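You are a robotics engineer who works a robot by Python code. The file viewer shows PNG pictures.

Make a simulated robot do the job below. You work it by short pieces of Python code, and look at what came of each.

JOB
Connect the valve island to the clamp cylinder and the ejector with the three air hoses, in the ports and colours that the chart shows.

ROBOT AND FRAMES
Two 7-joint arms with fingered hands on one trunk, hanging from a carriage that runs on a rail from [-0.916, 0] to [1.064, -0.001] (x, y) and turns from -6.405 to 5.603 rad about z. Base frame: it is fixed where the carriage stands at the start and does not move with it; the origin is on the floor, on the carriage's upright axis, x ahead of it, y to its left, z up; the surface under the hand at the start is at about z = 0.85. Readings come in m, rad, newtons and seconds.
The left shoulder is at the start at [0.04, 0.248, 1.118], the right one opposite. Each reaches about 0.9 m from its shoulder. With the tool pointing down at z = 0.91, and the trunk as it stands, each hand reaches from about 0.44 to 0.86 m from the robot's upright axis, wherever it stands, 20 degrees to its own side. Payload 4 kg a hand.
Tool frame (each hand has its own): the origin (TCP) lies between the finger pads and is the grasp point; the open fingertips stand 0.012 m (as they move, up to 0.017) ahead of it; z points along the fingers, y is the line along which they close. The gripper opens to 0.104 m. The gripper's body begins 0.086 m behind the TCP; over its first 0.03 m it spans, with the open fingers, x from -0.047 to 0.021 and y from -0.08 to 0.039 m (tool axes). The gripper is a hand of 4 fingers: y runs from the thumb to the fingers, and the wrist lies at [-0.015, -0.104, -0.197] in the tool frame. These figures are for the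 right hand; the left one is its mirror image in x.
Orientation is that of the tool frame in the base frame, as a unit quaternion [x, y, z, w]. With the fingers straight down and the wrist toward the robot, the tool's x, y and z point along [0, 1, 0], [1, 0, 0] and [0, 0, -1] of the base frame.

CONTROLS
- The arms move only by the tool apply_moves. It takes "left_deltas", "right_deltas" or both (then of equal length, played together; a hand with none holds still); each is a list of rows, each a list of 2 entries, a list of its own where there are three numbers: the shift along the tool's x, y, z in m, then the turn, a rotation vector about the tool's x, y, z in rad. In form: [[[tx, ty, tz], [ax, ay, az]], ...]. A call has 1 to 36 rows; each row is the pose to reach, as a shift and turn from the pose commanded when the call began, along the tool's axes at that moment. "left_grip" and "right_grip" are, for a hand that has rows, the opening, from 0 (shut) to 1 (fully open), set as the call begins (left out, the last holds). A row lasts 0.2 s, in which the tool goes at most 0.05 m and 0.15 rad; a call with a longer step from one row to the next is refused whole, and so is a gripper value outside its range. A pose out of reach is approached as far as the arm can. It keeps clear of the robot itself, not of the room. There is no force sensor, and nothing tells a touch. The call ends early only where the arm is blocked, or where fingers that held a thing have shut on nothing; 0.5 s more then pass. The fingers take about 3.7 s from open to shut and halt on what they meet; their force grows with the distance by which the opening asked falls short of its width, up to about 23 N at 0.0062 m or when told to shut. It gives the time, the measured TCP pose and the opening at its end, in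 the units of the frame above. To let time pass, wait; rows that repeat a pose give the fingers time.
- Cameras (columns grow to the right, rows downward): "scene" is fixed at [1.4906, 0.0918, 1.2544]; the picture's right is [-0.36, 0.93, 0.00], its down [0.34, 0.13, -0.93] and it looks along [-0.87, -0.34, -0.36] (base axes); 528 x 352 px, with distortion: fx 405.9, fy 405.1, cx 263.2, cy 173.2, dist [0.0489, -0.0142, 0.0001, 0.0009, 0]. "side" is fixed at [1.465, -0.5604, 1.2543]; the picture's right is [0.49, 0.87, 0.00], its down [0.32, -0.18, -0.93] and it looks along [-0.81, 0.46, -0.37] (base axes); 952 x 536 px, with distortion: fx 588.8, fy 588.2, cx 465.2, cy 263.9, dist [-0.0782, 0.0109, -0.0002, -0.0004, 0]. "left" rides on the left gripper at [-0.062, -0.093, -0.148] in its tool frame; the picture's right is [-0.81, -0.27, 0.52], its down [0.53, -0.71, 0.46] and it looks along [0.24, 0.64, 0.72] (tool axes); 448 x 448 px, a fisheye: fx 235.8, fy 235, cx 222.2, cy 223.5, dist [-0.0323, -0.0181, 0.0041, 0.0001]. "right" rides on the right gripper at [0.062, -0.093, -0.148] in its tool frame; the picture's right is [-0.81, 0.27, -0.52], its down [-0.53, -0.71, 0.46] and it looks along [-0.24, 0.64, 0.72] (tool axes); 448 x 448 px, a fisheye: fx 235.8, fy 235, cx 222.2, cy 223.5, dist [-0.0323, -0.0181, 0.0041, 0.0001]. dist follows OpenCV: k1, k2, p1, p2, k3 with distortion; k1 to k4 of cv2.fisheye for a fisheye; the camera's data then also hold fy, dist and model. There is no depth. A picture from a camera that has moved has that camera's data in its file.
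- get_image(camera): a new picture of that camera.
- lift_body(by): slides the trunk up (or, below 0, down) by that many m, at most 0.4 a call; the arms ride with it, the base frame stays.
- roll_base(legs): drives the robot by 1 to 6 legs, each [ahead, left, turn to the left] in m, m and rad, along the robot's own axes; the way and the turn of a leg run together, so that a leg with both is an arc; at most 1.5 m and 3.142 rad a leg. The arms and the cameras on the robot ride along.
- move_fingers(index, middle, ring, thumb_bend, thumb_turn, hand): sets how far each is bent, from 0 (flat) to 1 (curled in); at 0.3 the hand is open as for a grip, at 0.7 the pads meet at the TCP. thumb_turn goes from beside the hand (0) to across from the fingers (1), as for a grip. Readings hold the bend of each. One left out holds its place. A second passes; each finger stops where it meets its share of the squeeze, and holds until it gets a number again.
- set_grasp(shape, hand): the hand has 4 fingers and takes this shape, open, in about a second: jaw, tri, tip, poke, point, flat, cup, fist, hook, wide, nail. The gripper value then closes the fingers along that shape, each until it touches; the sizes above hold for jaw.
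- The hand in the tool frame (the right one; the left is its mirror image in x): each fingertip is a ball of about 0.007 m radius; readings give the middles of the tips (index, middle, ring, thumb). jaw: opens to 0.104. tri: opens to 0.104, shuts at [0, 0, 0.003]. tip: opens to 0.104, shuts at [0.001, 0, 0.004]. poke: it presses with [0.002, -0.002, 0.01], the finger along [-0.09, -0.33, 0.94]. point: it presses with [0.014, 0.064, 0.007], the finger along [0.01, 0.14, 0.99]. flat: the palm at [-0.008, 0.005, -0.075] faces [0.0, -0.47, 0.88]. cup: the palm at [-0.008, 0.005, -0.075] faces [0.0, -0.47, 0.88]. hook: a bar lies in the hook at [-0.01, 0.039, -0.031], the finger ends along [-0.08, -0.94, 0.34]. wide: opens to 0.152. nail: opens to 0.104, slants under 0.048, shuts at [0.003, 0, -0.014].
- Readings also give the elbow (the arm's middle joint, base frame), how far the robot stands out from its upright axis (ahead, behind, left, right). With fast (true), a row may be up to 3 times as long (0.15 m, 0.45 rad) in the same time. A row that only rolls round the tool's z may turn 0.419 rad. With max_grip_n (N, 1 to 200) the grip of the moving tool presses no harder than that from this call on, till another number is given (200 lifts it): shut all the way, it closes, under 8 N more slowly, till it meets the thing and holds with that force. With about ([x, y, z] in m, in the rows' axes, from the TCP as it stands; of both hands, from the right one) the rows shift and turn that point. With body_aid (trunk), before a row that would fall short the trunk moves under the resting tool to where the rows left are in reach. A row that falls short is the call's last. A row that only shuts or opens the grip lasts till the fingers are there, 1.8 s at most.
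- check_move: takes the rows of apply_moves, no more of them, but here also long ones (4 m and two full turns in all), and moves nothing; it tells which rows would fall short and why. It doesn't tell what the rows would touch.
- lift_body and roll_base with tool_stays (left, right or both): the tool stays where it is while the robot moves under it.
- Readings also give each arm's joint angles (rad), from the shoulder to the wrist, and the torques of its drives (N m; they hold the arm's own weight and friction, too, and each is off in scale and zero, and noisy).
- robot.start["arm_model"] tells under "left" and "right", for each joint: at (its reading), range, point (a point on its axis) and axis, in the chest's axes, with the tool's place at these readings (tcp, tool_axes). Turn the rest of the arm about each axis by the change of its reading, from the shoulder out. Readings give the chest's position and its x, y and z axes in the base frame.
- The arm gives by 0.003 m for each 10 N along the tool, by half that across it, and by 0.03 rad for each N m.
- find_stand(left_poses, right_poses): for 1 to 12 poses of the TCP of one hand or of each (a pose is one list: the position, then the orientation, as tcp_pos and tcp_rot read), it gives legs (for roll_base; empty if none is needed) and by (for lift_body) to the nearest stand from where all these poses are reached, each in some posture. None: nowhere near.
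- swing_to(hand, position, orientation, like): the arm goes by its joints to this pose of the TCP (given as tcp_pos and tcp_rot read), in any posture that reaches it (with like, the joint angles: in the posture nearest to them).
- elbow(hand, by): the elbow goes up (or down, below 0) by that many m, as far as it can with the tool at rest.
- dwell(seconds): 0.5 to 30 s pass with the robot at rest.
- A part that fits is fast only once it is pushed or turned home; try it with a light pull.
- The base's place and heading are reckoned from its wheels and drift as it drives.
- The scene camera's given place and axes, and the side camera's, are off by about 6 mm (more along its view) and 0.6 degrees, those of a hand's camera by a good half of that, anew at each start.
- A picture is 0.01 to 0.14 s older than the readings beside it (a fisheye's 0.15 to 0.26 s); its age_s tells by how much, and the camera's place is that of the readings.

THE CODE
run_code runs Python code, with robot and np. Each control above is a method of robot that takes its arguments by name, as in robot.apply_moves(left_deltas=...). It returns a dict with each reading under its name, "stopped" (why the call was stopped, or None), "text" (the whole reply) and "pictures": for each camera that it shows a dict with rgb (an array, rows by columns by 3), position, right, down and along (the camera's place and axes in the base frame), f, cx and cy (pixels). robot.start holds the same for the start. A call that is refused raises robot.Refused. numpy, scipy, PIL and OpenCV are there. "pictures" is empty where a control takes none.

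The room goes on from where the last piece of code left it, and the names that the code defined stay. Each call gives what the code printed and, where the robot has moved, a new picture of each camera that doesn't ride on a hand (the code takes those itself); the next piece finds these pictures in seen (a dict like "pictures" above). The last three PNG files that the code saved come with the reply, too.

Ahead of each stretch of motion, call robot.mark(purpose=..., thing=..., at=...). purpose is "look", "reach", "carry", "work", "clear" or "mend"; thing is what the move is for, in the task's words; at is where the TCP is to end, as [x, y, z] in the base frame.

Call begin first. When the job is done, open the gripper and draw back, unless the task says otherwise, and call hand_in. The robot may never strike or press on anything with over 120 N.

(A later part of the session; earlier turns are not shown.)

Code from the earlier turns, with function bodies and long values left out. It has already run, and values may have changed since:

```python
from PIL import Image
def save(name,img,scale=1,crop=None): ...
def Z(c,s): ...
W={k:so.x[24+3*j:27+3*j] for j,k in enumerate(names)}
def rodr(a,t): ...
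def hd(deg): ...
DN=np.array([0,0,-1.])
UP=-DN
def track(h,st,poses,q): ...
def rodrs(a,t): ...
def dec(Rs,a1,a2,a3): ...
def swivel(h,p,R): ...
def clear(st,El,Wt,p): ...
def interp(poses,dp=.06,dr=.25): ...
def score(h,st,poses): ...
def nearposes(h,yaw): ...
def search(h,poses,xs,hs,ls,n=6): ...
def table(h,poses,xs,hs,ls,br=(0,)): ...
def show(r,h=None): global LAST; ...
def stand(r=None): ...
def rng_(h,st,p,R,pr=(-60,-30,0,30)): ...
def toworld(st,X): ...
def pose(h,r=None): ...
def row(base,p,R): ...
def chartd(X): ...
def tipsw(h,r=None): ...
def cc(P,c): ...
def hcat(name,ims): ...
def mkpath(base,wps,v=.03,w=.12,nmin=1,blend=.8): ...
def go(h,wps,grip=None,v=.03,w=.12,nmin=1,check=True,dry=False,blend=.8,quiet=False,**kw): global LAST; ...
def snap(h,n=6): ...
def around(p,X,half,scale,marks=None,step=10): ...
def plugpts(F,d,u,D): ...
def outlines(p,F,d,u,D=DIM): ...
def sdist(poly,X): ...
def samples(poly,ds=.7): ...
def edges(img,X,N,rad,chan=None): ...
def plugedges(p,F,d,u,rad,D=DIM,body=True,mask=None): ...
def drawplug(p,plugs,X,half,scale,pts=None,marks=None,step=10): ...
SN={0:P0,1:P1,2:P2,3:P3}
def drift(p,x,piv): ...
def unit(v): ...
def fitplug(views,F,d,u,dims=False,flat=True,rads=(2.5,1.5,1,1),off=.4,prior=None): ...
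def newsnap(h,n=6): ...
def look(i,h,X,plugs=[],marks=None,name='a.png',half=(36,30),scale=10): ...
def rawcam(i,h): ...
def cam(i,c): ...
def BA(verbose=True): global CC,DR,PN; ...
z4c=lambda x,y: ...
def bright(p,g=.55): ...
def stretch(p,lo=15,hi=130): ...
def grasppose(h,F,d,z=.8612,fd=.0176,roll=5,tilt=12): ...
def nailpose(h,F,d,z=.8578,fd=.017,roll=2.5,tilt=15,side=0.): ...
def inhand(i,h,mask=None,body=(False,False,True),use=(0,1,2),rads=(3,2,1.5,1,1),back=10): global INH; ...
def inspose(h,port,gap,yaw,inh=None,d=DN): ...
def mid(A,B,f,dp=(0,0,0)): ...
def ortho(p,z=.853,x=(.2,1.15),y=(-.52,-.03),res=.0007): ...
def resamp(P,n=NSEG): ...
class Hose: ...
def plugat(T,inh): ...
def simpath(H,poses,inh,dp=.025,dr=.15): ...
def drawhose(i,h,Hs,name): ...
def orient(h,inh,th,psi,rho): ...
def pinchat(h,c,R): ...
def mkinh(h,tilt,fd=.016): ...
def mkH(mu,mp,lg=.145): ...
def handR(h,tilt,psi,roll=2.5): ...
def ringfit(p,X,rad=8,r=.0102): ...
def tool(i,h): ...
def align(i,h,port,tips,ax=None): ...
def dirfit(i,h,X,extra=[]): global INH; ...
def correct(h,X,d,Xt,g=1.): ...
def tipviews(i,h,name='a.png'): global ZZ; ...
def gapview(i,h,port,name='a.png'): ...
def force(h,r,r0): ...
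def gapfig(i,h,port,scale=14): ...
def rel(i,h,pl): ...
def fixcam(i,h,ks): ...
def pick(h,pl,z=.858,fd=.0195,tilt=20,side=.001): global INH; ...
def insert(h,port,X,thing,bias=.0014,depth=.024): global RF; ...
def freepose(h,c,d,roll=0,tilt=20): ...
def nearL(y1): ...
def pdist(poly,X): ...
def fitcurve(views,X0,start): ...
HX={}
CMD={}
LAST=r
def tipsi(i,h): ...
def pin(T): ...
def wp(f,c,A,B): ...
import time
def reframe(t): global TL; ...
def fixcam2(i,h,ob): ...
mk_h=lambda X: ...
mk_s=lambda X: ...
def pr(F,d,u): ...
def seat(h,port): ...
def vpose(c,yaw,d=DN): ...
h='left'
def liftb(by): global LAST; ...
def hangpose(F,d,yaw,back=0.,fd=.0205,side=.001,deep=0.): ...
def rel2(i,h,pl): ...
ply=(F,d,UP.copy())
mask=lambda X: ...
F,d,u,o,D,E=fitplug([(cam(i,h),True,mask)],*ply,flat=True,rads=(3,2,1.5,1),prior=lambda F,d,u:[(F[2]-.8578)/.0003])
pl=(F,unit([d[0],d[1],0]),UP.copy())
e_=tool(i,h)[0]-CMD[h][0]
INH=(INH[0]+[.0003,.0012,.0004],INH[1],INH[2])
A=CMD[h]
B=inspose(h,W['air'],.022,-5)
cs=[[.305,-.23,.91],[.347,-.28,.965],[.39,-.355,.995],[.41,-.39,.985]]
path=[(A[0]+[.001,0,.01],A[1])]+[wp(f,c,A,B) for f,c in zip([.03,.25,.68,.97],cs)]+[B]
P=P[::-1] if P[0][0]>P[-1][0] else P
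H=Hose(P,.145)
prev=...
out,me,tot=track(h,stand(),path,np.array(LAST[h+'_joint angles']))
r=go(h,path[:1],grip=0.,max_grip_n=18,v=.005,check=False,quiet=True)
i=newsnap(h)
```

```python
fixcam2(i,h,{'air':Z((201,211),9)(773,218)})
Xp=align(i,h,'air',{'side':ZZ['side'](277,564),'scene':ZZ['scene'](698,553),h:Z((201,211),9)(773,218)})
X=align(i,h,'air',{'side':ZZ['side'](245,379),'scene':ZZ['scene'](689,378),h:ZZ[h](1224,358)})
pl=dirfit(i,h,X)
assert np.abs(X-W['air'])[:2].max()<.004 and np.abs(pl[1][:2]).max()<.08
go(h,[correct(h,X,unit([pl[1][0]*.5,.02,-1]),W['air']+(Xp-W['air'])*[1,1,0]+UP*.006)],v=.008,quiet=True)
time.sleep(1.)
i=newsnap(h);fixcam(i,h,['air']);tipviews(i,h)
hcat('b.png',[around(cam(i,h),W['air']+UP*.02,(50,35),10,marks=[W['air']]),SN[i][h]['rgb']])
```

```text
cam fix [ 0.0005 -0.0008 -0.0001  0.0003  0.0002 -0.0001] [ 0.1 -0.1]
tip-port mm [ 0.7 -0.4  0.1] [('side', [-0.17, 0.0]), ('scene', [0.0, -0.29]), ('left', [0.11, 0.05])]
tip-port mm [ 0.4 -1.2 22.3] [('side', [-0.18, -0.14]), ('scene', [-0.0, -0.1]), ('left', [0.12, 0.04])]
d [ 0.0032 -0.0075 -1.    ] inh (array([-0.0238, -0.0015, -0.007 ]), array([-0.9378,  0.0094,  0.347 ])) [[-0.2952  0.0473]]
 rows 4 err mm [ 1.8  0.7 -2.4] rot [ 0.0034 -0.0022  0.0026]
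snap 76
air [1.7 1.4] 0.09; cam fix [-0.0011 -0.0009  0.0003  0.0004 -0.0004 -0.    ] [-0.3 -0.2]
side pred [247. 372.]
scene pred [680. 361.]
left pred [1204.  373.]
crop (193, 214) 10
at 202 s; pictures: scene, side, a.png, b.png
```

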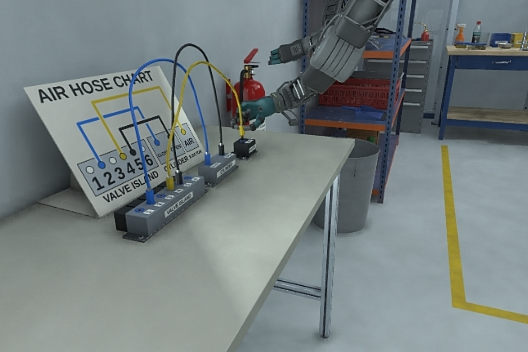

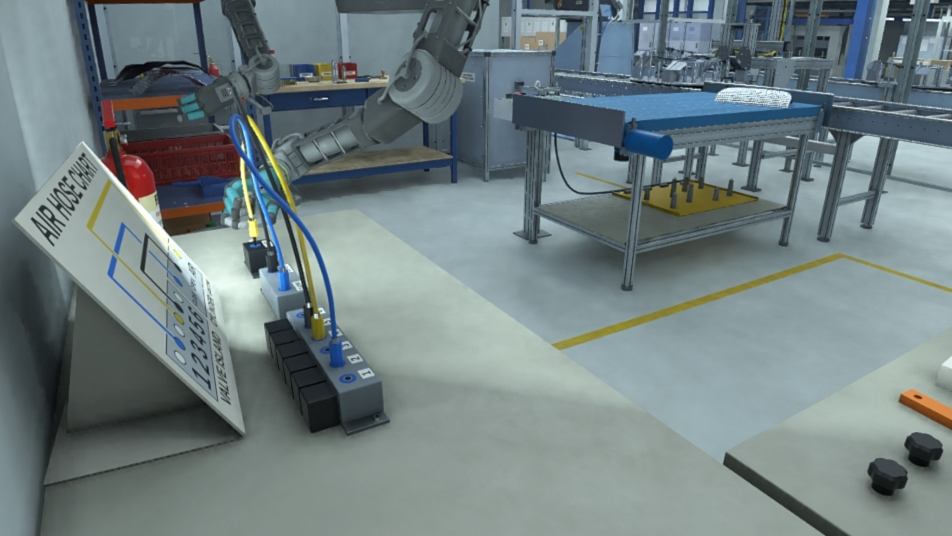

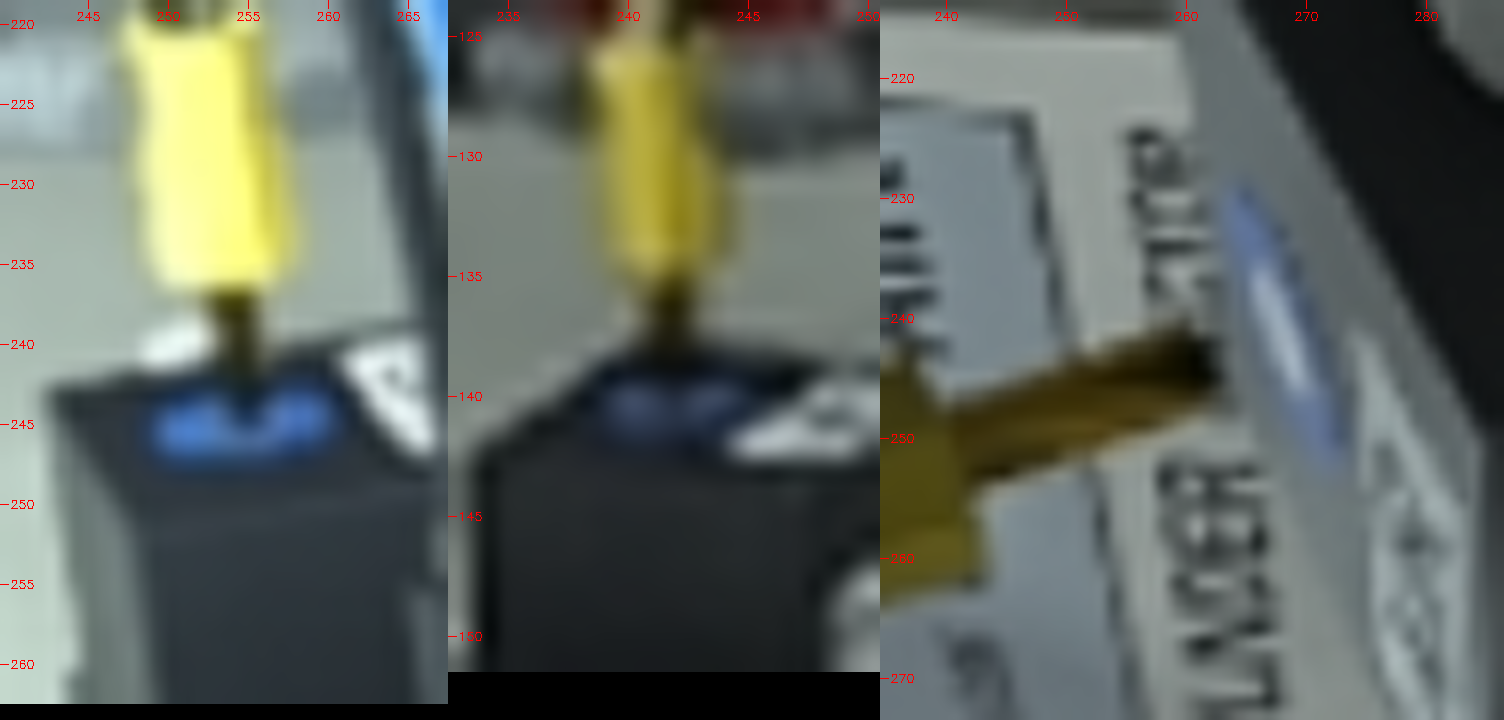

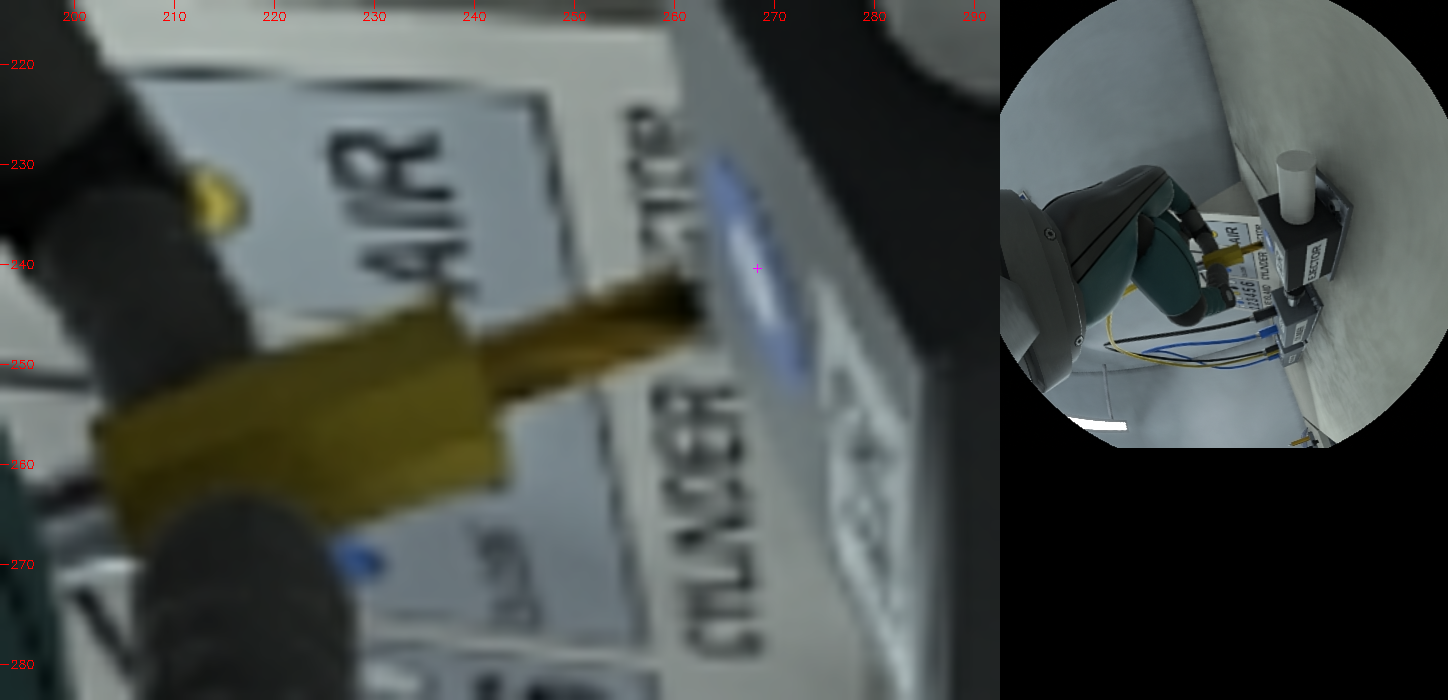

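```python
fixcam2(i,h,{'air':ZZ[h](1280,329)})
X=align(i,h,'air',{'side':ZZ['side'](241,378),'scene':ZZ['scene'](672,355),h:ZZ[h](1178,367)})
tgt=W['air']+(Xp-W['air'])*[1,1,0];assert np.abs(X-tgt)[:2].max()<.0016
RF=SN[i]['r'];p,R=CMD[h];cb=pin(CMD[h])+tgt-X
R2=rodr(hd(-5),np.arcsin(R[2,1])-.056)@R;print('thumb dir z',-R[2,1],-R2[2,1])
robot.mark(purpose='work',thing='yellow hose into AIR',at=pinchat(h,cb+[0,0,-.0155],R2)[0].tolist())
go(h,[pinchat(h,cb+[0,0,.0035],R),pinchat(h,cb+[0,0,-.002],R),pinchat(h,cb+[0,.0008,-.0065],R2)],v=.0035,w=.04,quiet=True);f_=force(h,LAST,RF);print('force',f_)
if f_[2]<6:
    go(h,[pinchat(h,cb+[-.0003,.0017,-.013],R2),pinchat(h,cb+[-.0006,.0038,-.025],R2)],v=.003,grip=0.,max_grip_n=22,quiet=True);print('force',force(h,LAST,RF))
i=seat(h,'air')
```

```text
cam fix [-0.0011 -0.0011  0.0003  0.0004 -0.0005 -0.0001] [-0.2 -0.2]
tip-port mm [ 1.5 -0.8  6.7] [('side', [-0.51, -0.69]), ('scene', [-0.19, -0.07]), ('left', [0.38, 0.12])]
thumb dir z -0.019955138291994485 -0.05597073522799879
 rows 6 err mm [ 2.9 -1.9 -0.8] rot [-0.0031  0.0038  0.0043]
force [ 1.3638 -1.1787  1.9921]
 rows 8 err mm [ 1.  -4.1  4.1] rot [-0.0147  0.0043  0.0035]
force [ 3.5544 -2.066  20.4109]
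snap 77
crop (176, 216) 9
tips over port mm [[-0.8, -9.6, 15.5], [0.3, 11.5, 18.6]]
crop (232, 213) 12; crop (227, 119) 17;
at 206 s; pictures: scene, side, a.png, b.png
```

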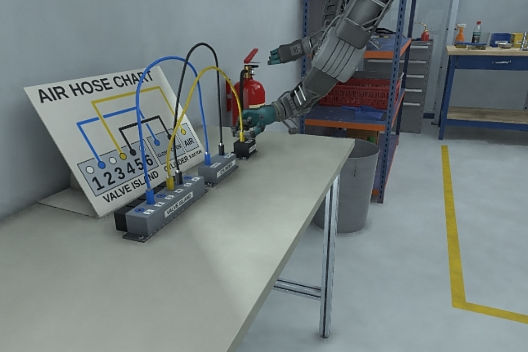

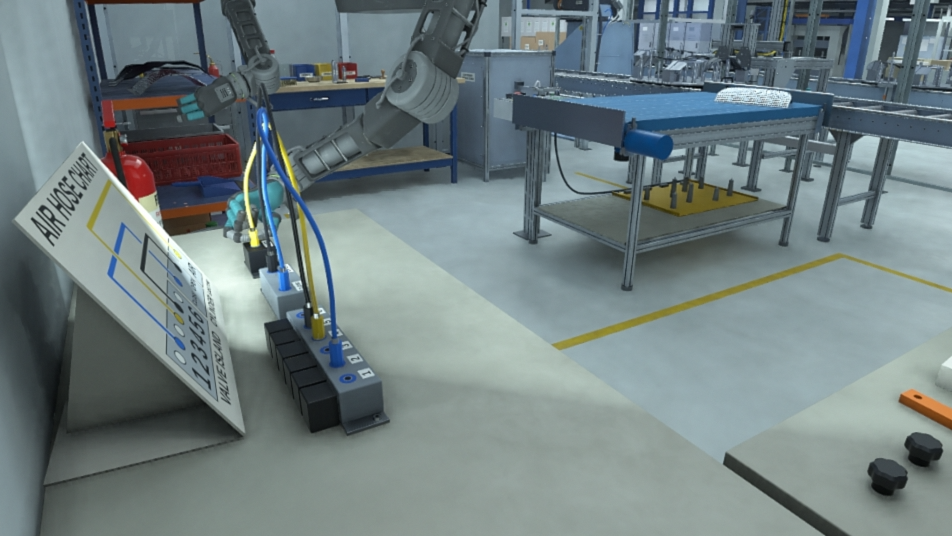

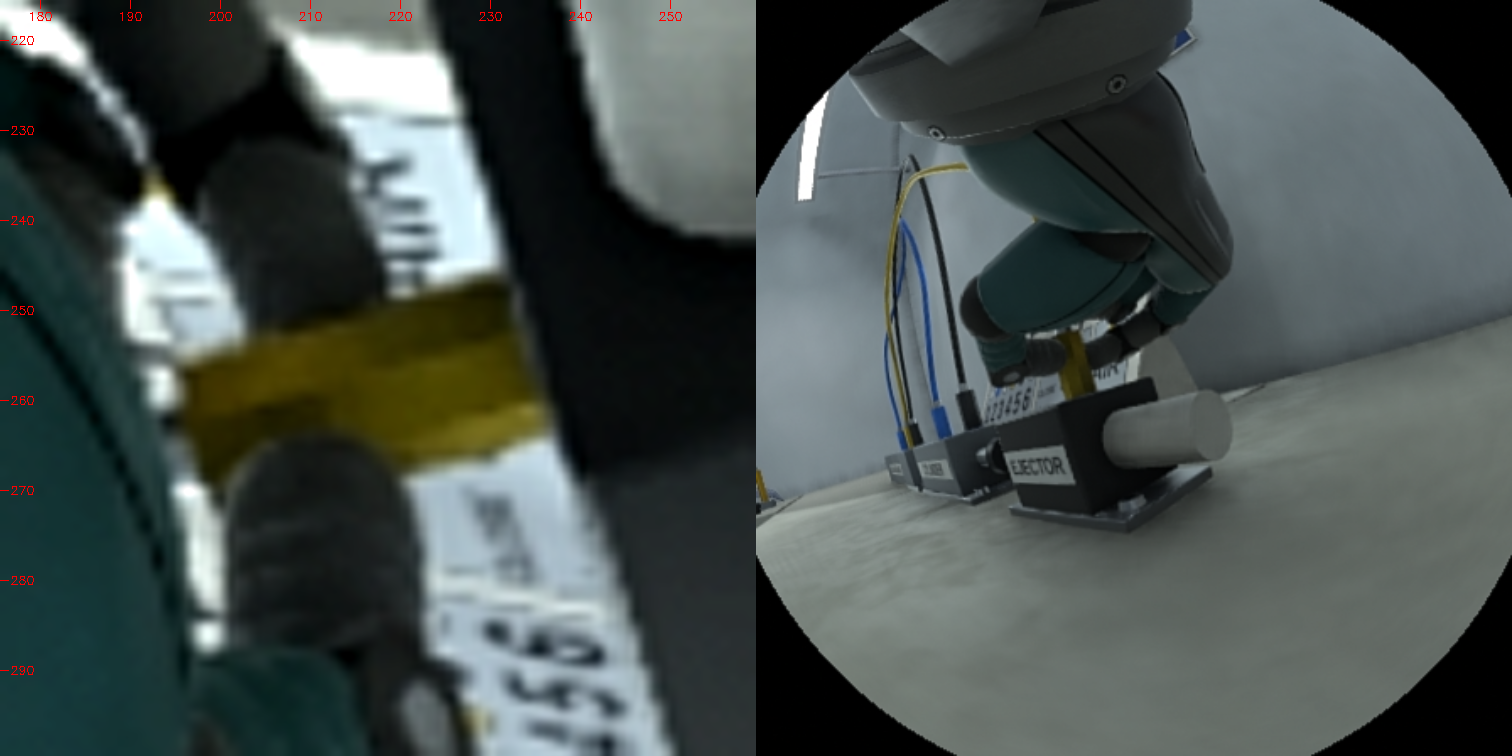

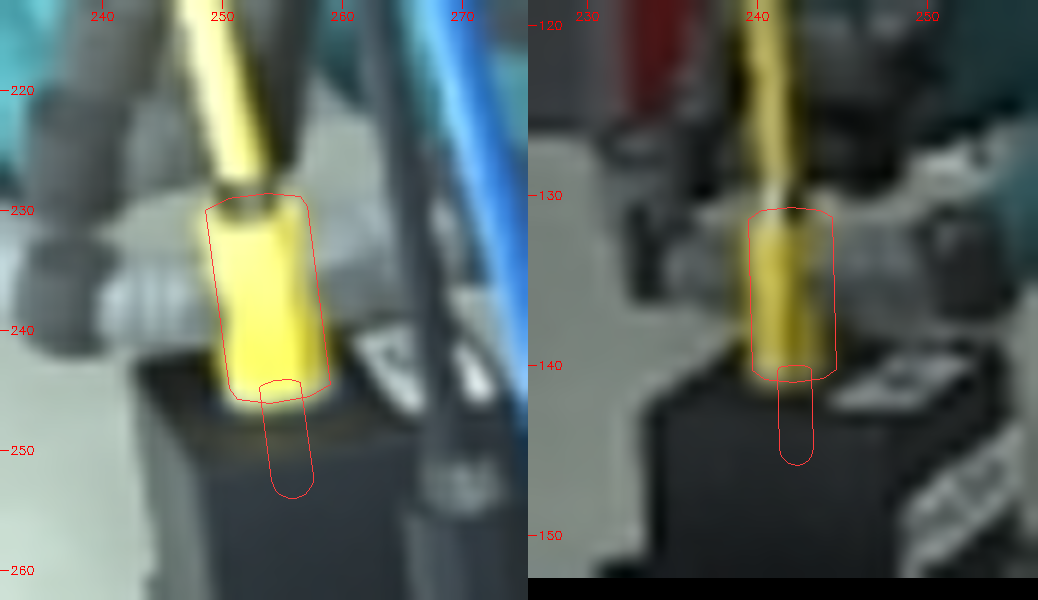

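```python
ia=i
go(h,[pinchat(h,cb+[0,.001,-.0135],R2)],v=.004,quiet=True);print('force',force(h,LAST,RF))
i=seat(h,'air')
pl=[(W['air'],DN,np.array([1.,0,0]))]
hcat('b.png',[drawplug(cam(k,'side'),pl,W['air']+UP*.012,(14,20),14) for k in (ia,i)])
```

```text
rows 5 err mm [ 1.4 -0.5 -4. ] rot [-0.0008  0.002   0.0011]
force [ 0.3826 -2.3112 -6.4697]
snap 78
crop (180, 213) 9
tips over port mm [[-0.6, -8.9, 17.8], [0.0, 13.5, 20.8]]
crop (232, 213) 12; crop (227, 119) 17; crop (240, 218) 14; crop (240, 218) 14;
at 207 s; pictures: scene, side, a.png, b.png
```

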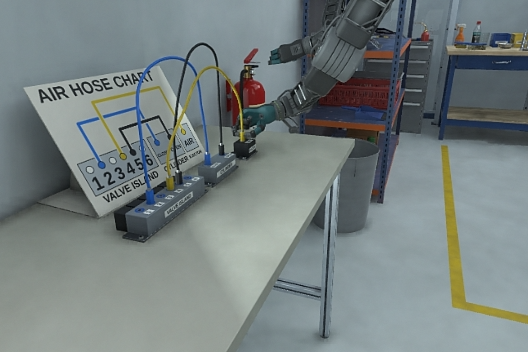

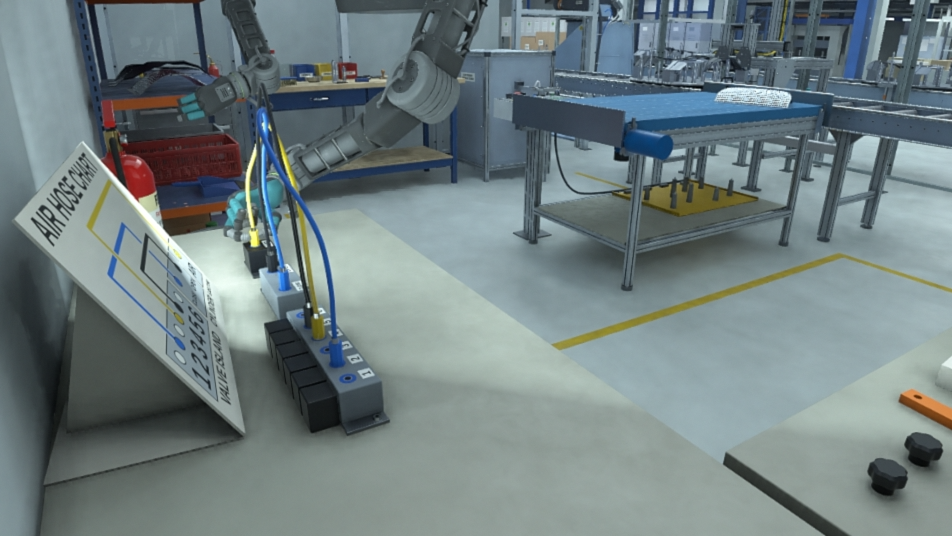

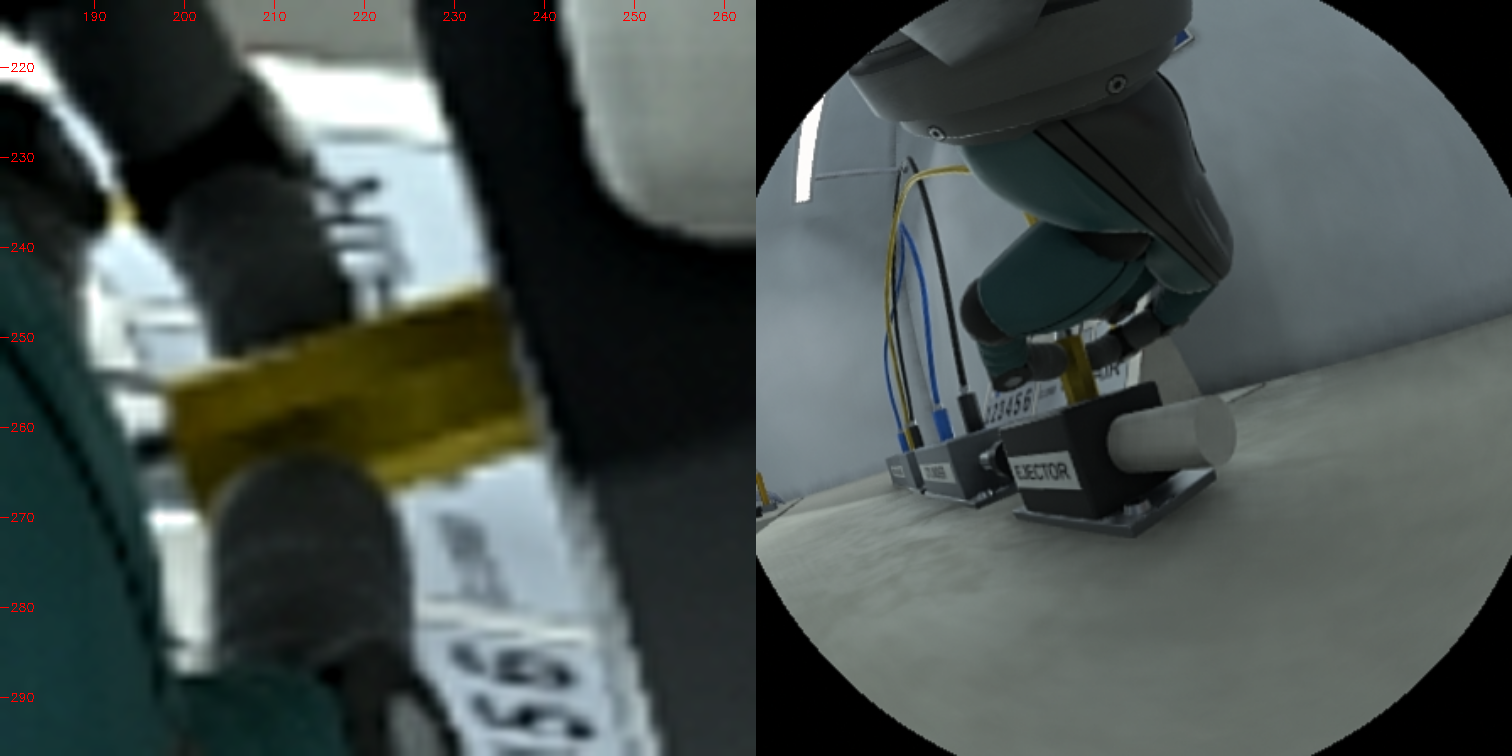

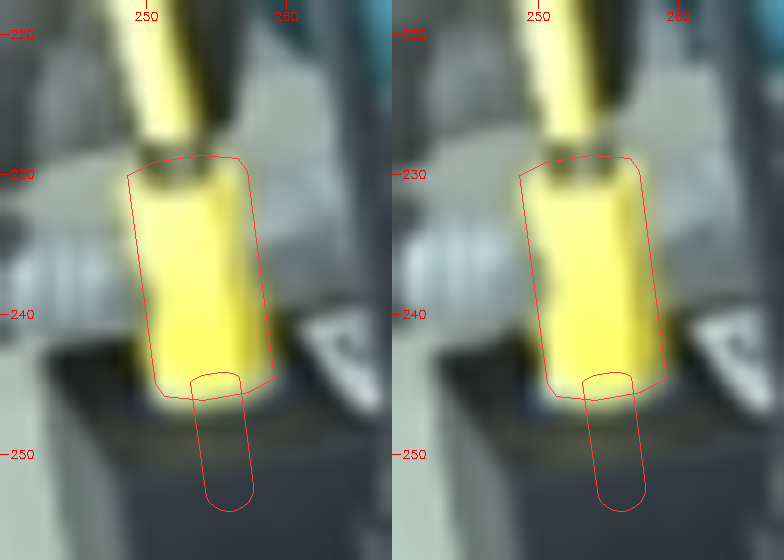

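```python
p,R=CMD[h]
path1=[(p-hd(-5)*.02+UP*.003,R),(p-hd(-5)*.045+UP*.035,R)]
path2=[vpose([.345,-.33,.99],-10),vpose([.37,-.17,1.01],-22)]
go(h,path1+path2,dry=True,v=.03)
robot.mark(purpose='clear',thing='yellow hose, ejector end',at=path2[-1][0].tolist())
go(h,[CMD[h]],grip=.25,check=False,quiet=True);print(LAST[h+'_opening'])
go(h,path1,v=.018,quiet=True)
i=newsnap(h);gapview(i,h,'air','a.png')
go(h,path2,v=.03,grip=1.)
time.sleep(2)
i=newsnap(h);save('b.png',np.ascontiguousarray(np.rot90(SN[i][h]['rgb'],-1)),2.2)
ks=['p2','p4','p5','close','open','air']
rows=[np.hstack([drawplug(cam(i,c),[(W[k],DN,np.array([1.,0,0]))],W[k]+UP*.012,hf,s) for k in ks]) for c,hf,s in (('side',(16,26),8),('scene',(8,13),16))]
Image.fromarray(np.vstack(rows)).save('c.png')
```

```text
12 every row is in reach
left fingertips at the last pose, as now bent (base frame): [[0.366, -0.179, 1.006], [0.335, -0.153, 1.033], [0.335, -0.152, 1.052], [0.374, -0.158, 1.009]]
 rows 1 err mm [ 1.5 -0.2 -2.1] rot [-0.002   0.0021  0.0027]
0.0265
 rows 5 err mm [ 2.3 -1.  -3.1] rot [-0.0037  0.001   0.0015]
snap 79
crop (230, 225) 9
tips over port mm [[-45.3, -15.7, 59.4], [-43.3, 24.5, 57.4]]
stopped None t 212.5 base [0.2232, -0.0012, -1.201] chest [0.2221, 0.0007, 1.4497]
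left [0.3833, -0.1761, 1.0061] [0.805, -0.154, 0.562, 0.111] open 0.1 bend [0.31, 0.93, 0.95, 0.32, 0.97]
 q [0.0, 0.492, -1.618, 1.976, -1.3, -1.724, 0.356] el [0.5825, 0.099, 1.1501]
 tips [[0.0001, 0.0575, 0.0023], [0.0085, -0.0041, -0.0469], [0.0245, -0.0063, -0.0559], [0.0001, -0.06, 0.0021]]
 tau [0.71, -0.59, -0.42, 7.18, -1.02, -0.19, -0.07]
 rows 10 err mm [ 0.8 -0.5 -1.6] rot [-0.0046  0.0037  0.002 ]
snap 80
crop (320, 328) 8; crop (301, 302) 8; crop (293, 290) 8; crop (267, 254) 8; crop (255, 237) 8; crop (238, 212) 8; crop (141, 184) 16; crop (161, 171) 16; crop (170, 165) 16; crop (199, 146) 16; crop (213, 137) 16; crop (234, 123) 16;
at 213 s; pictures: scene, side, a.png, b.png, c.png
```

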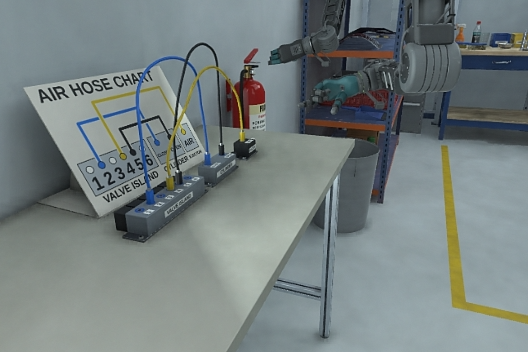

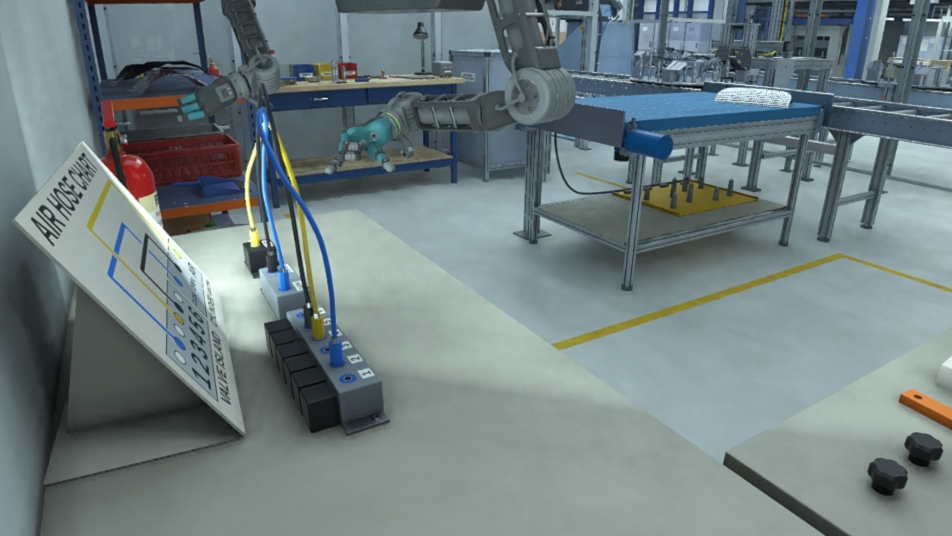

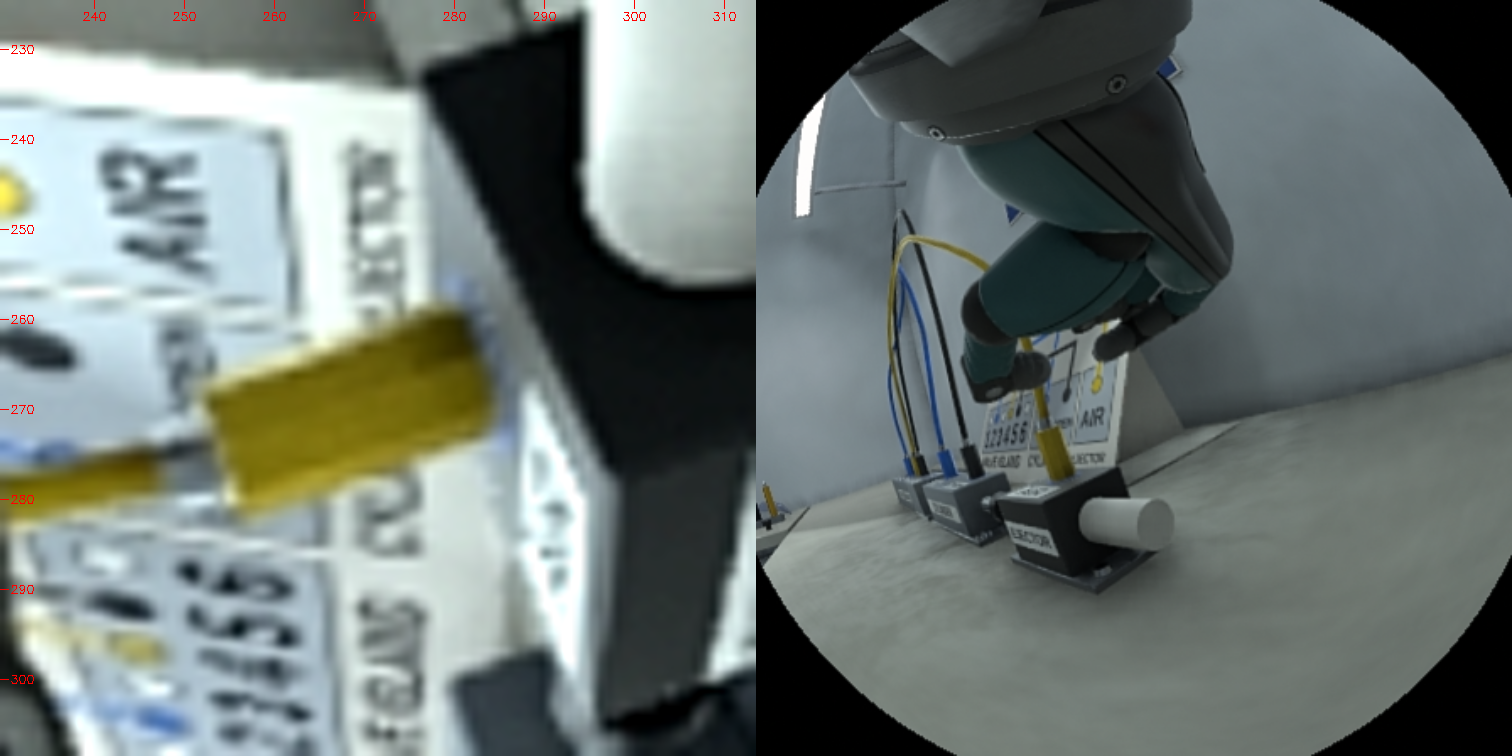

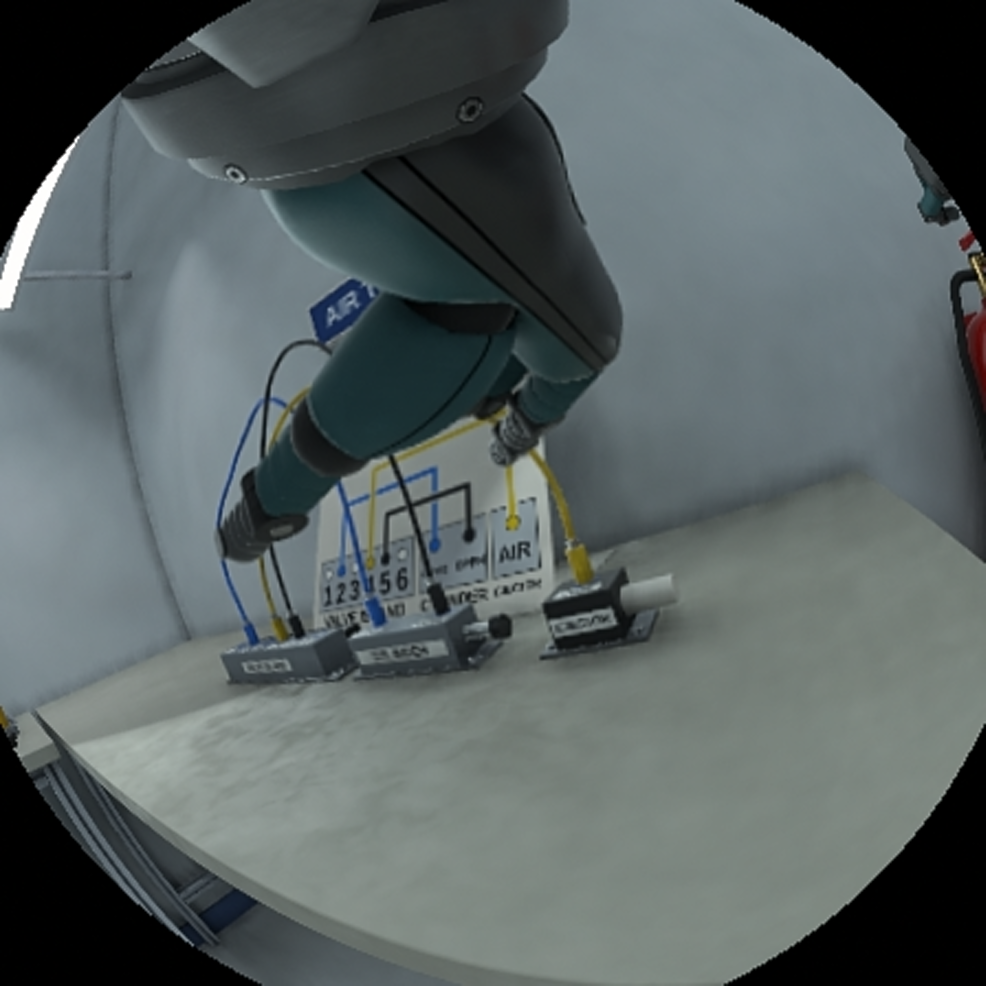

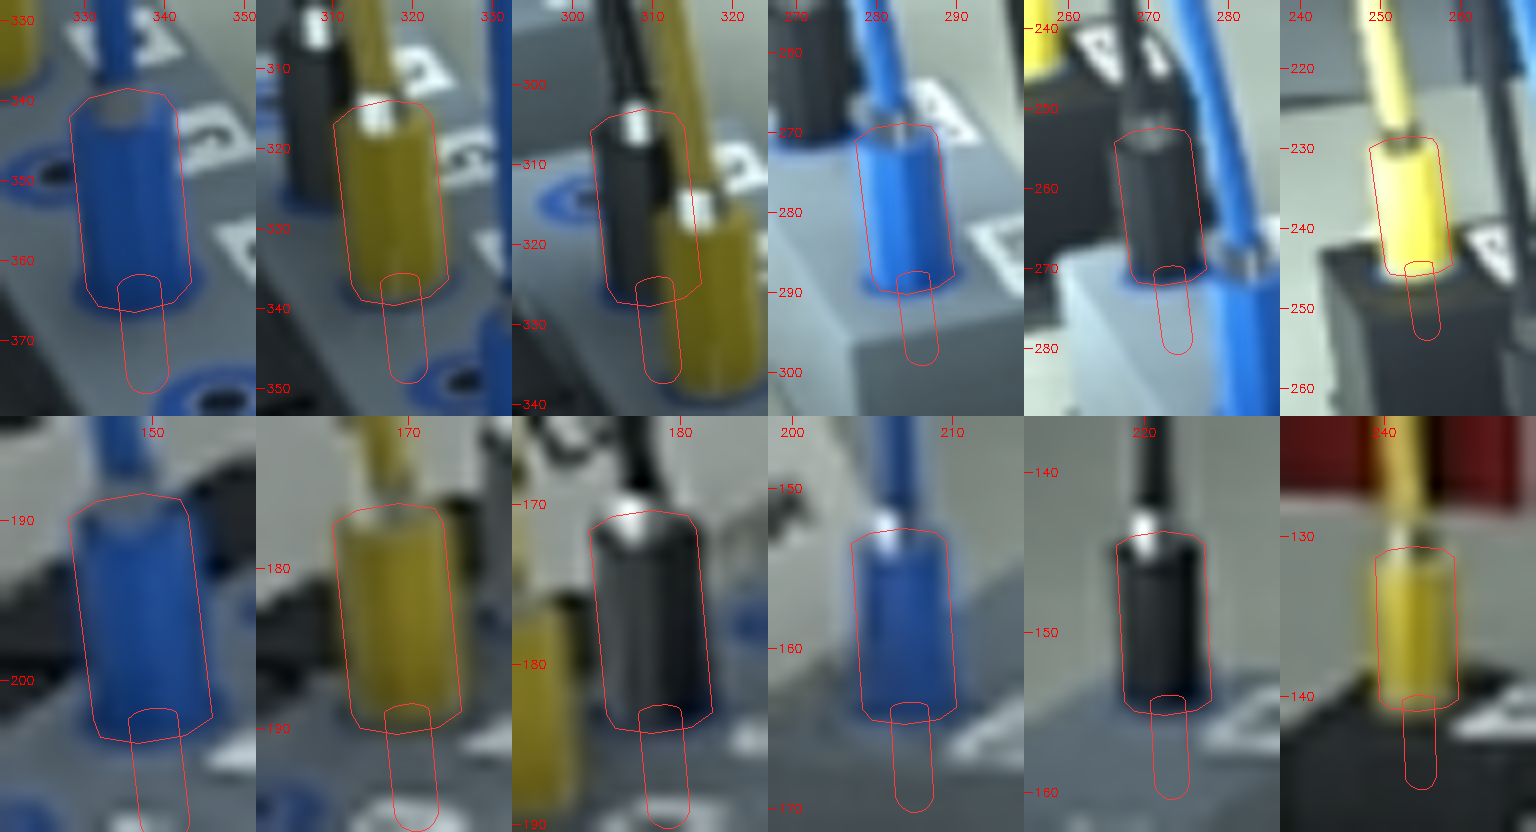

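Request:
hand_in()

```text
Handed in.
```

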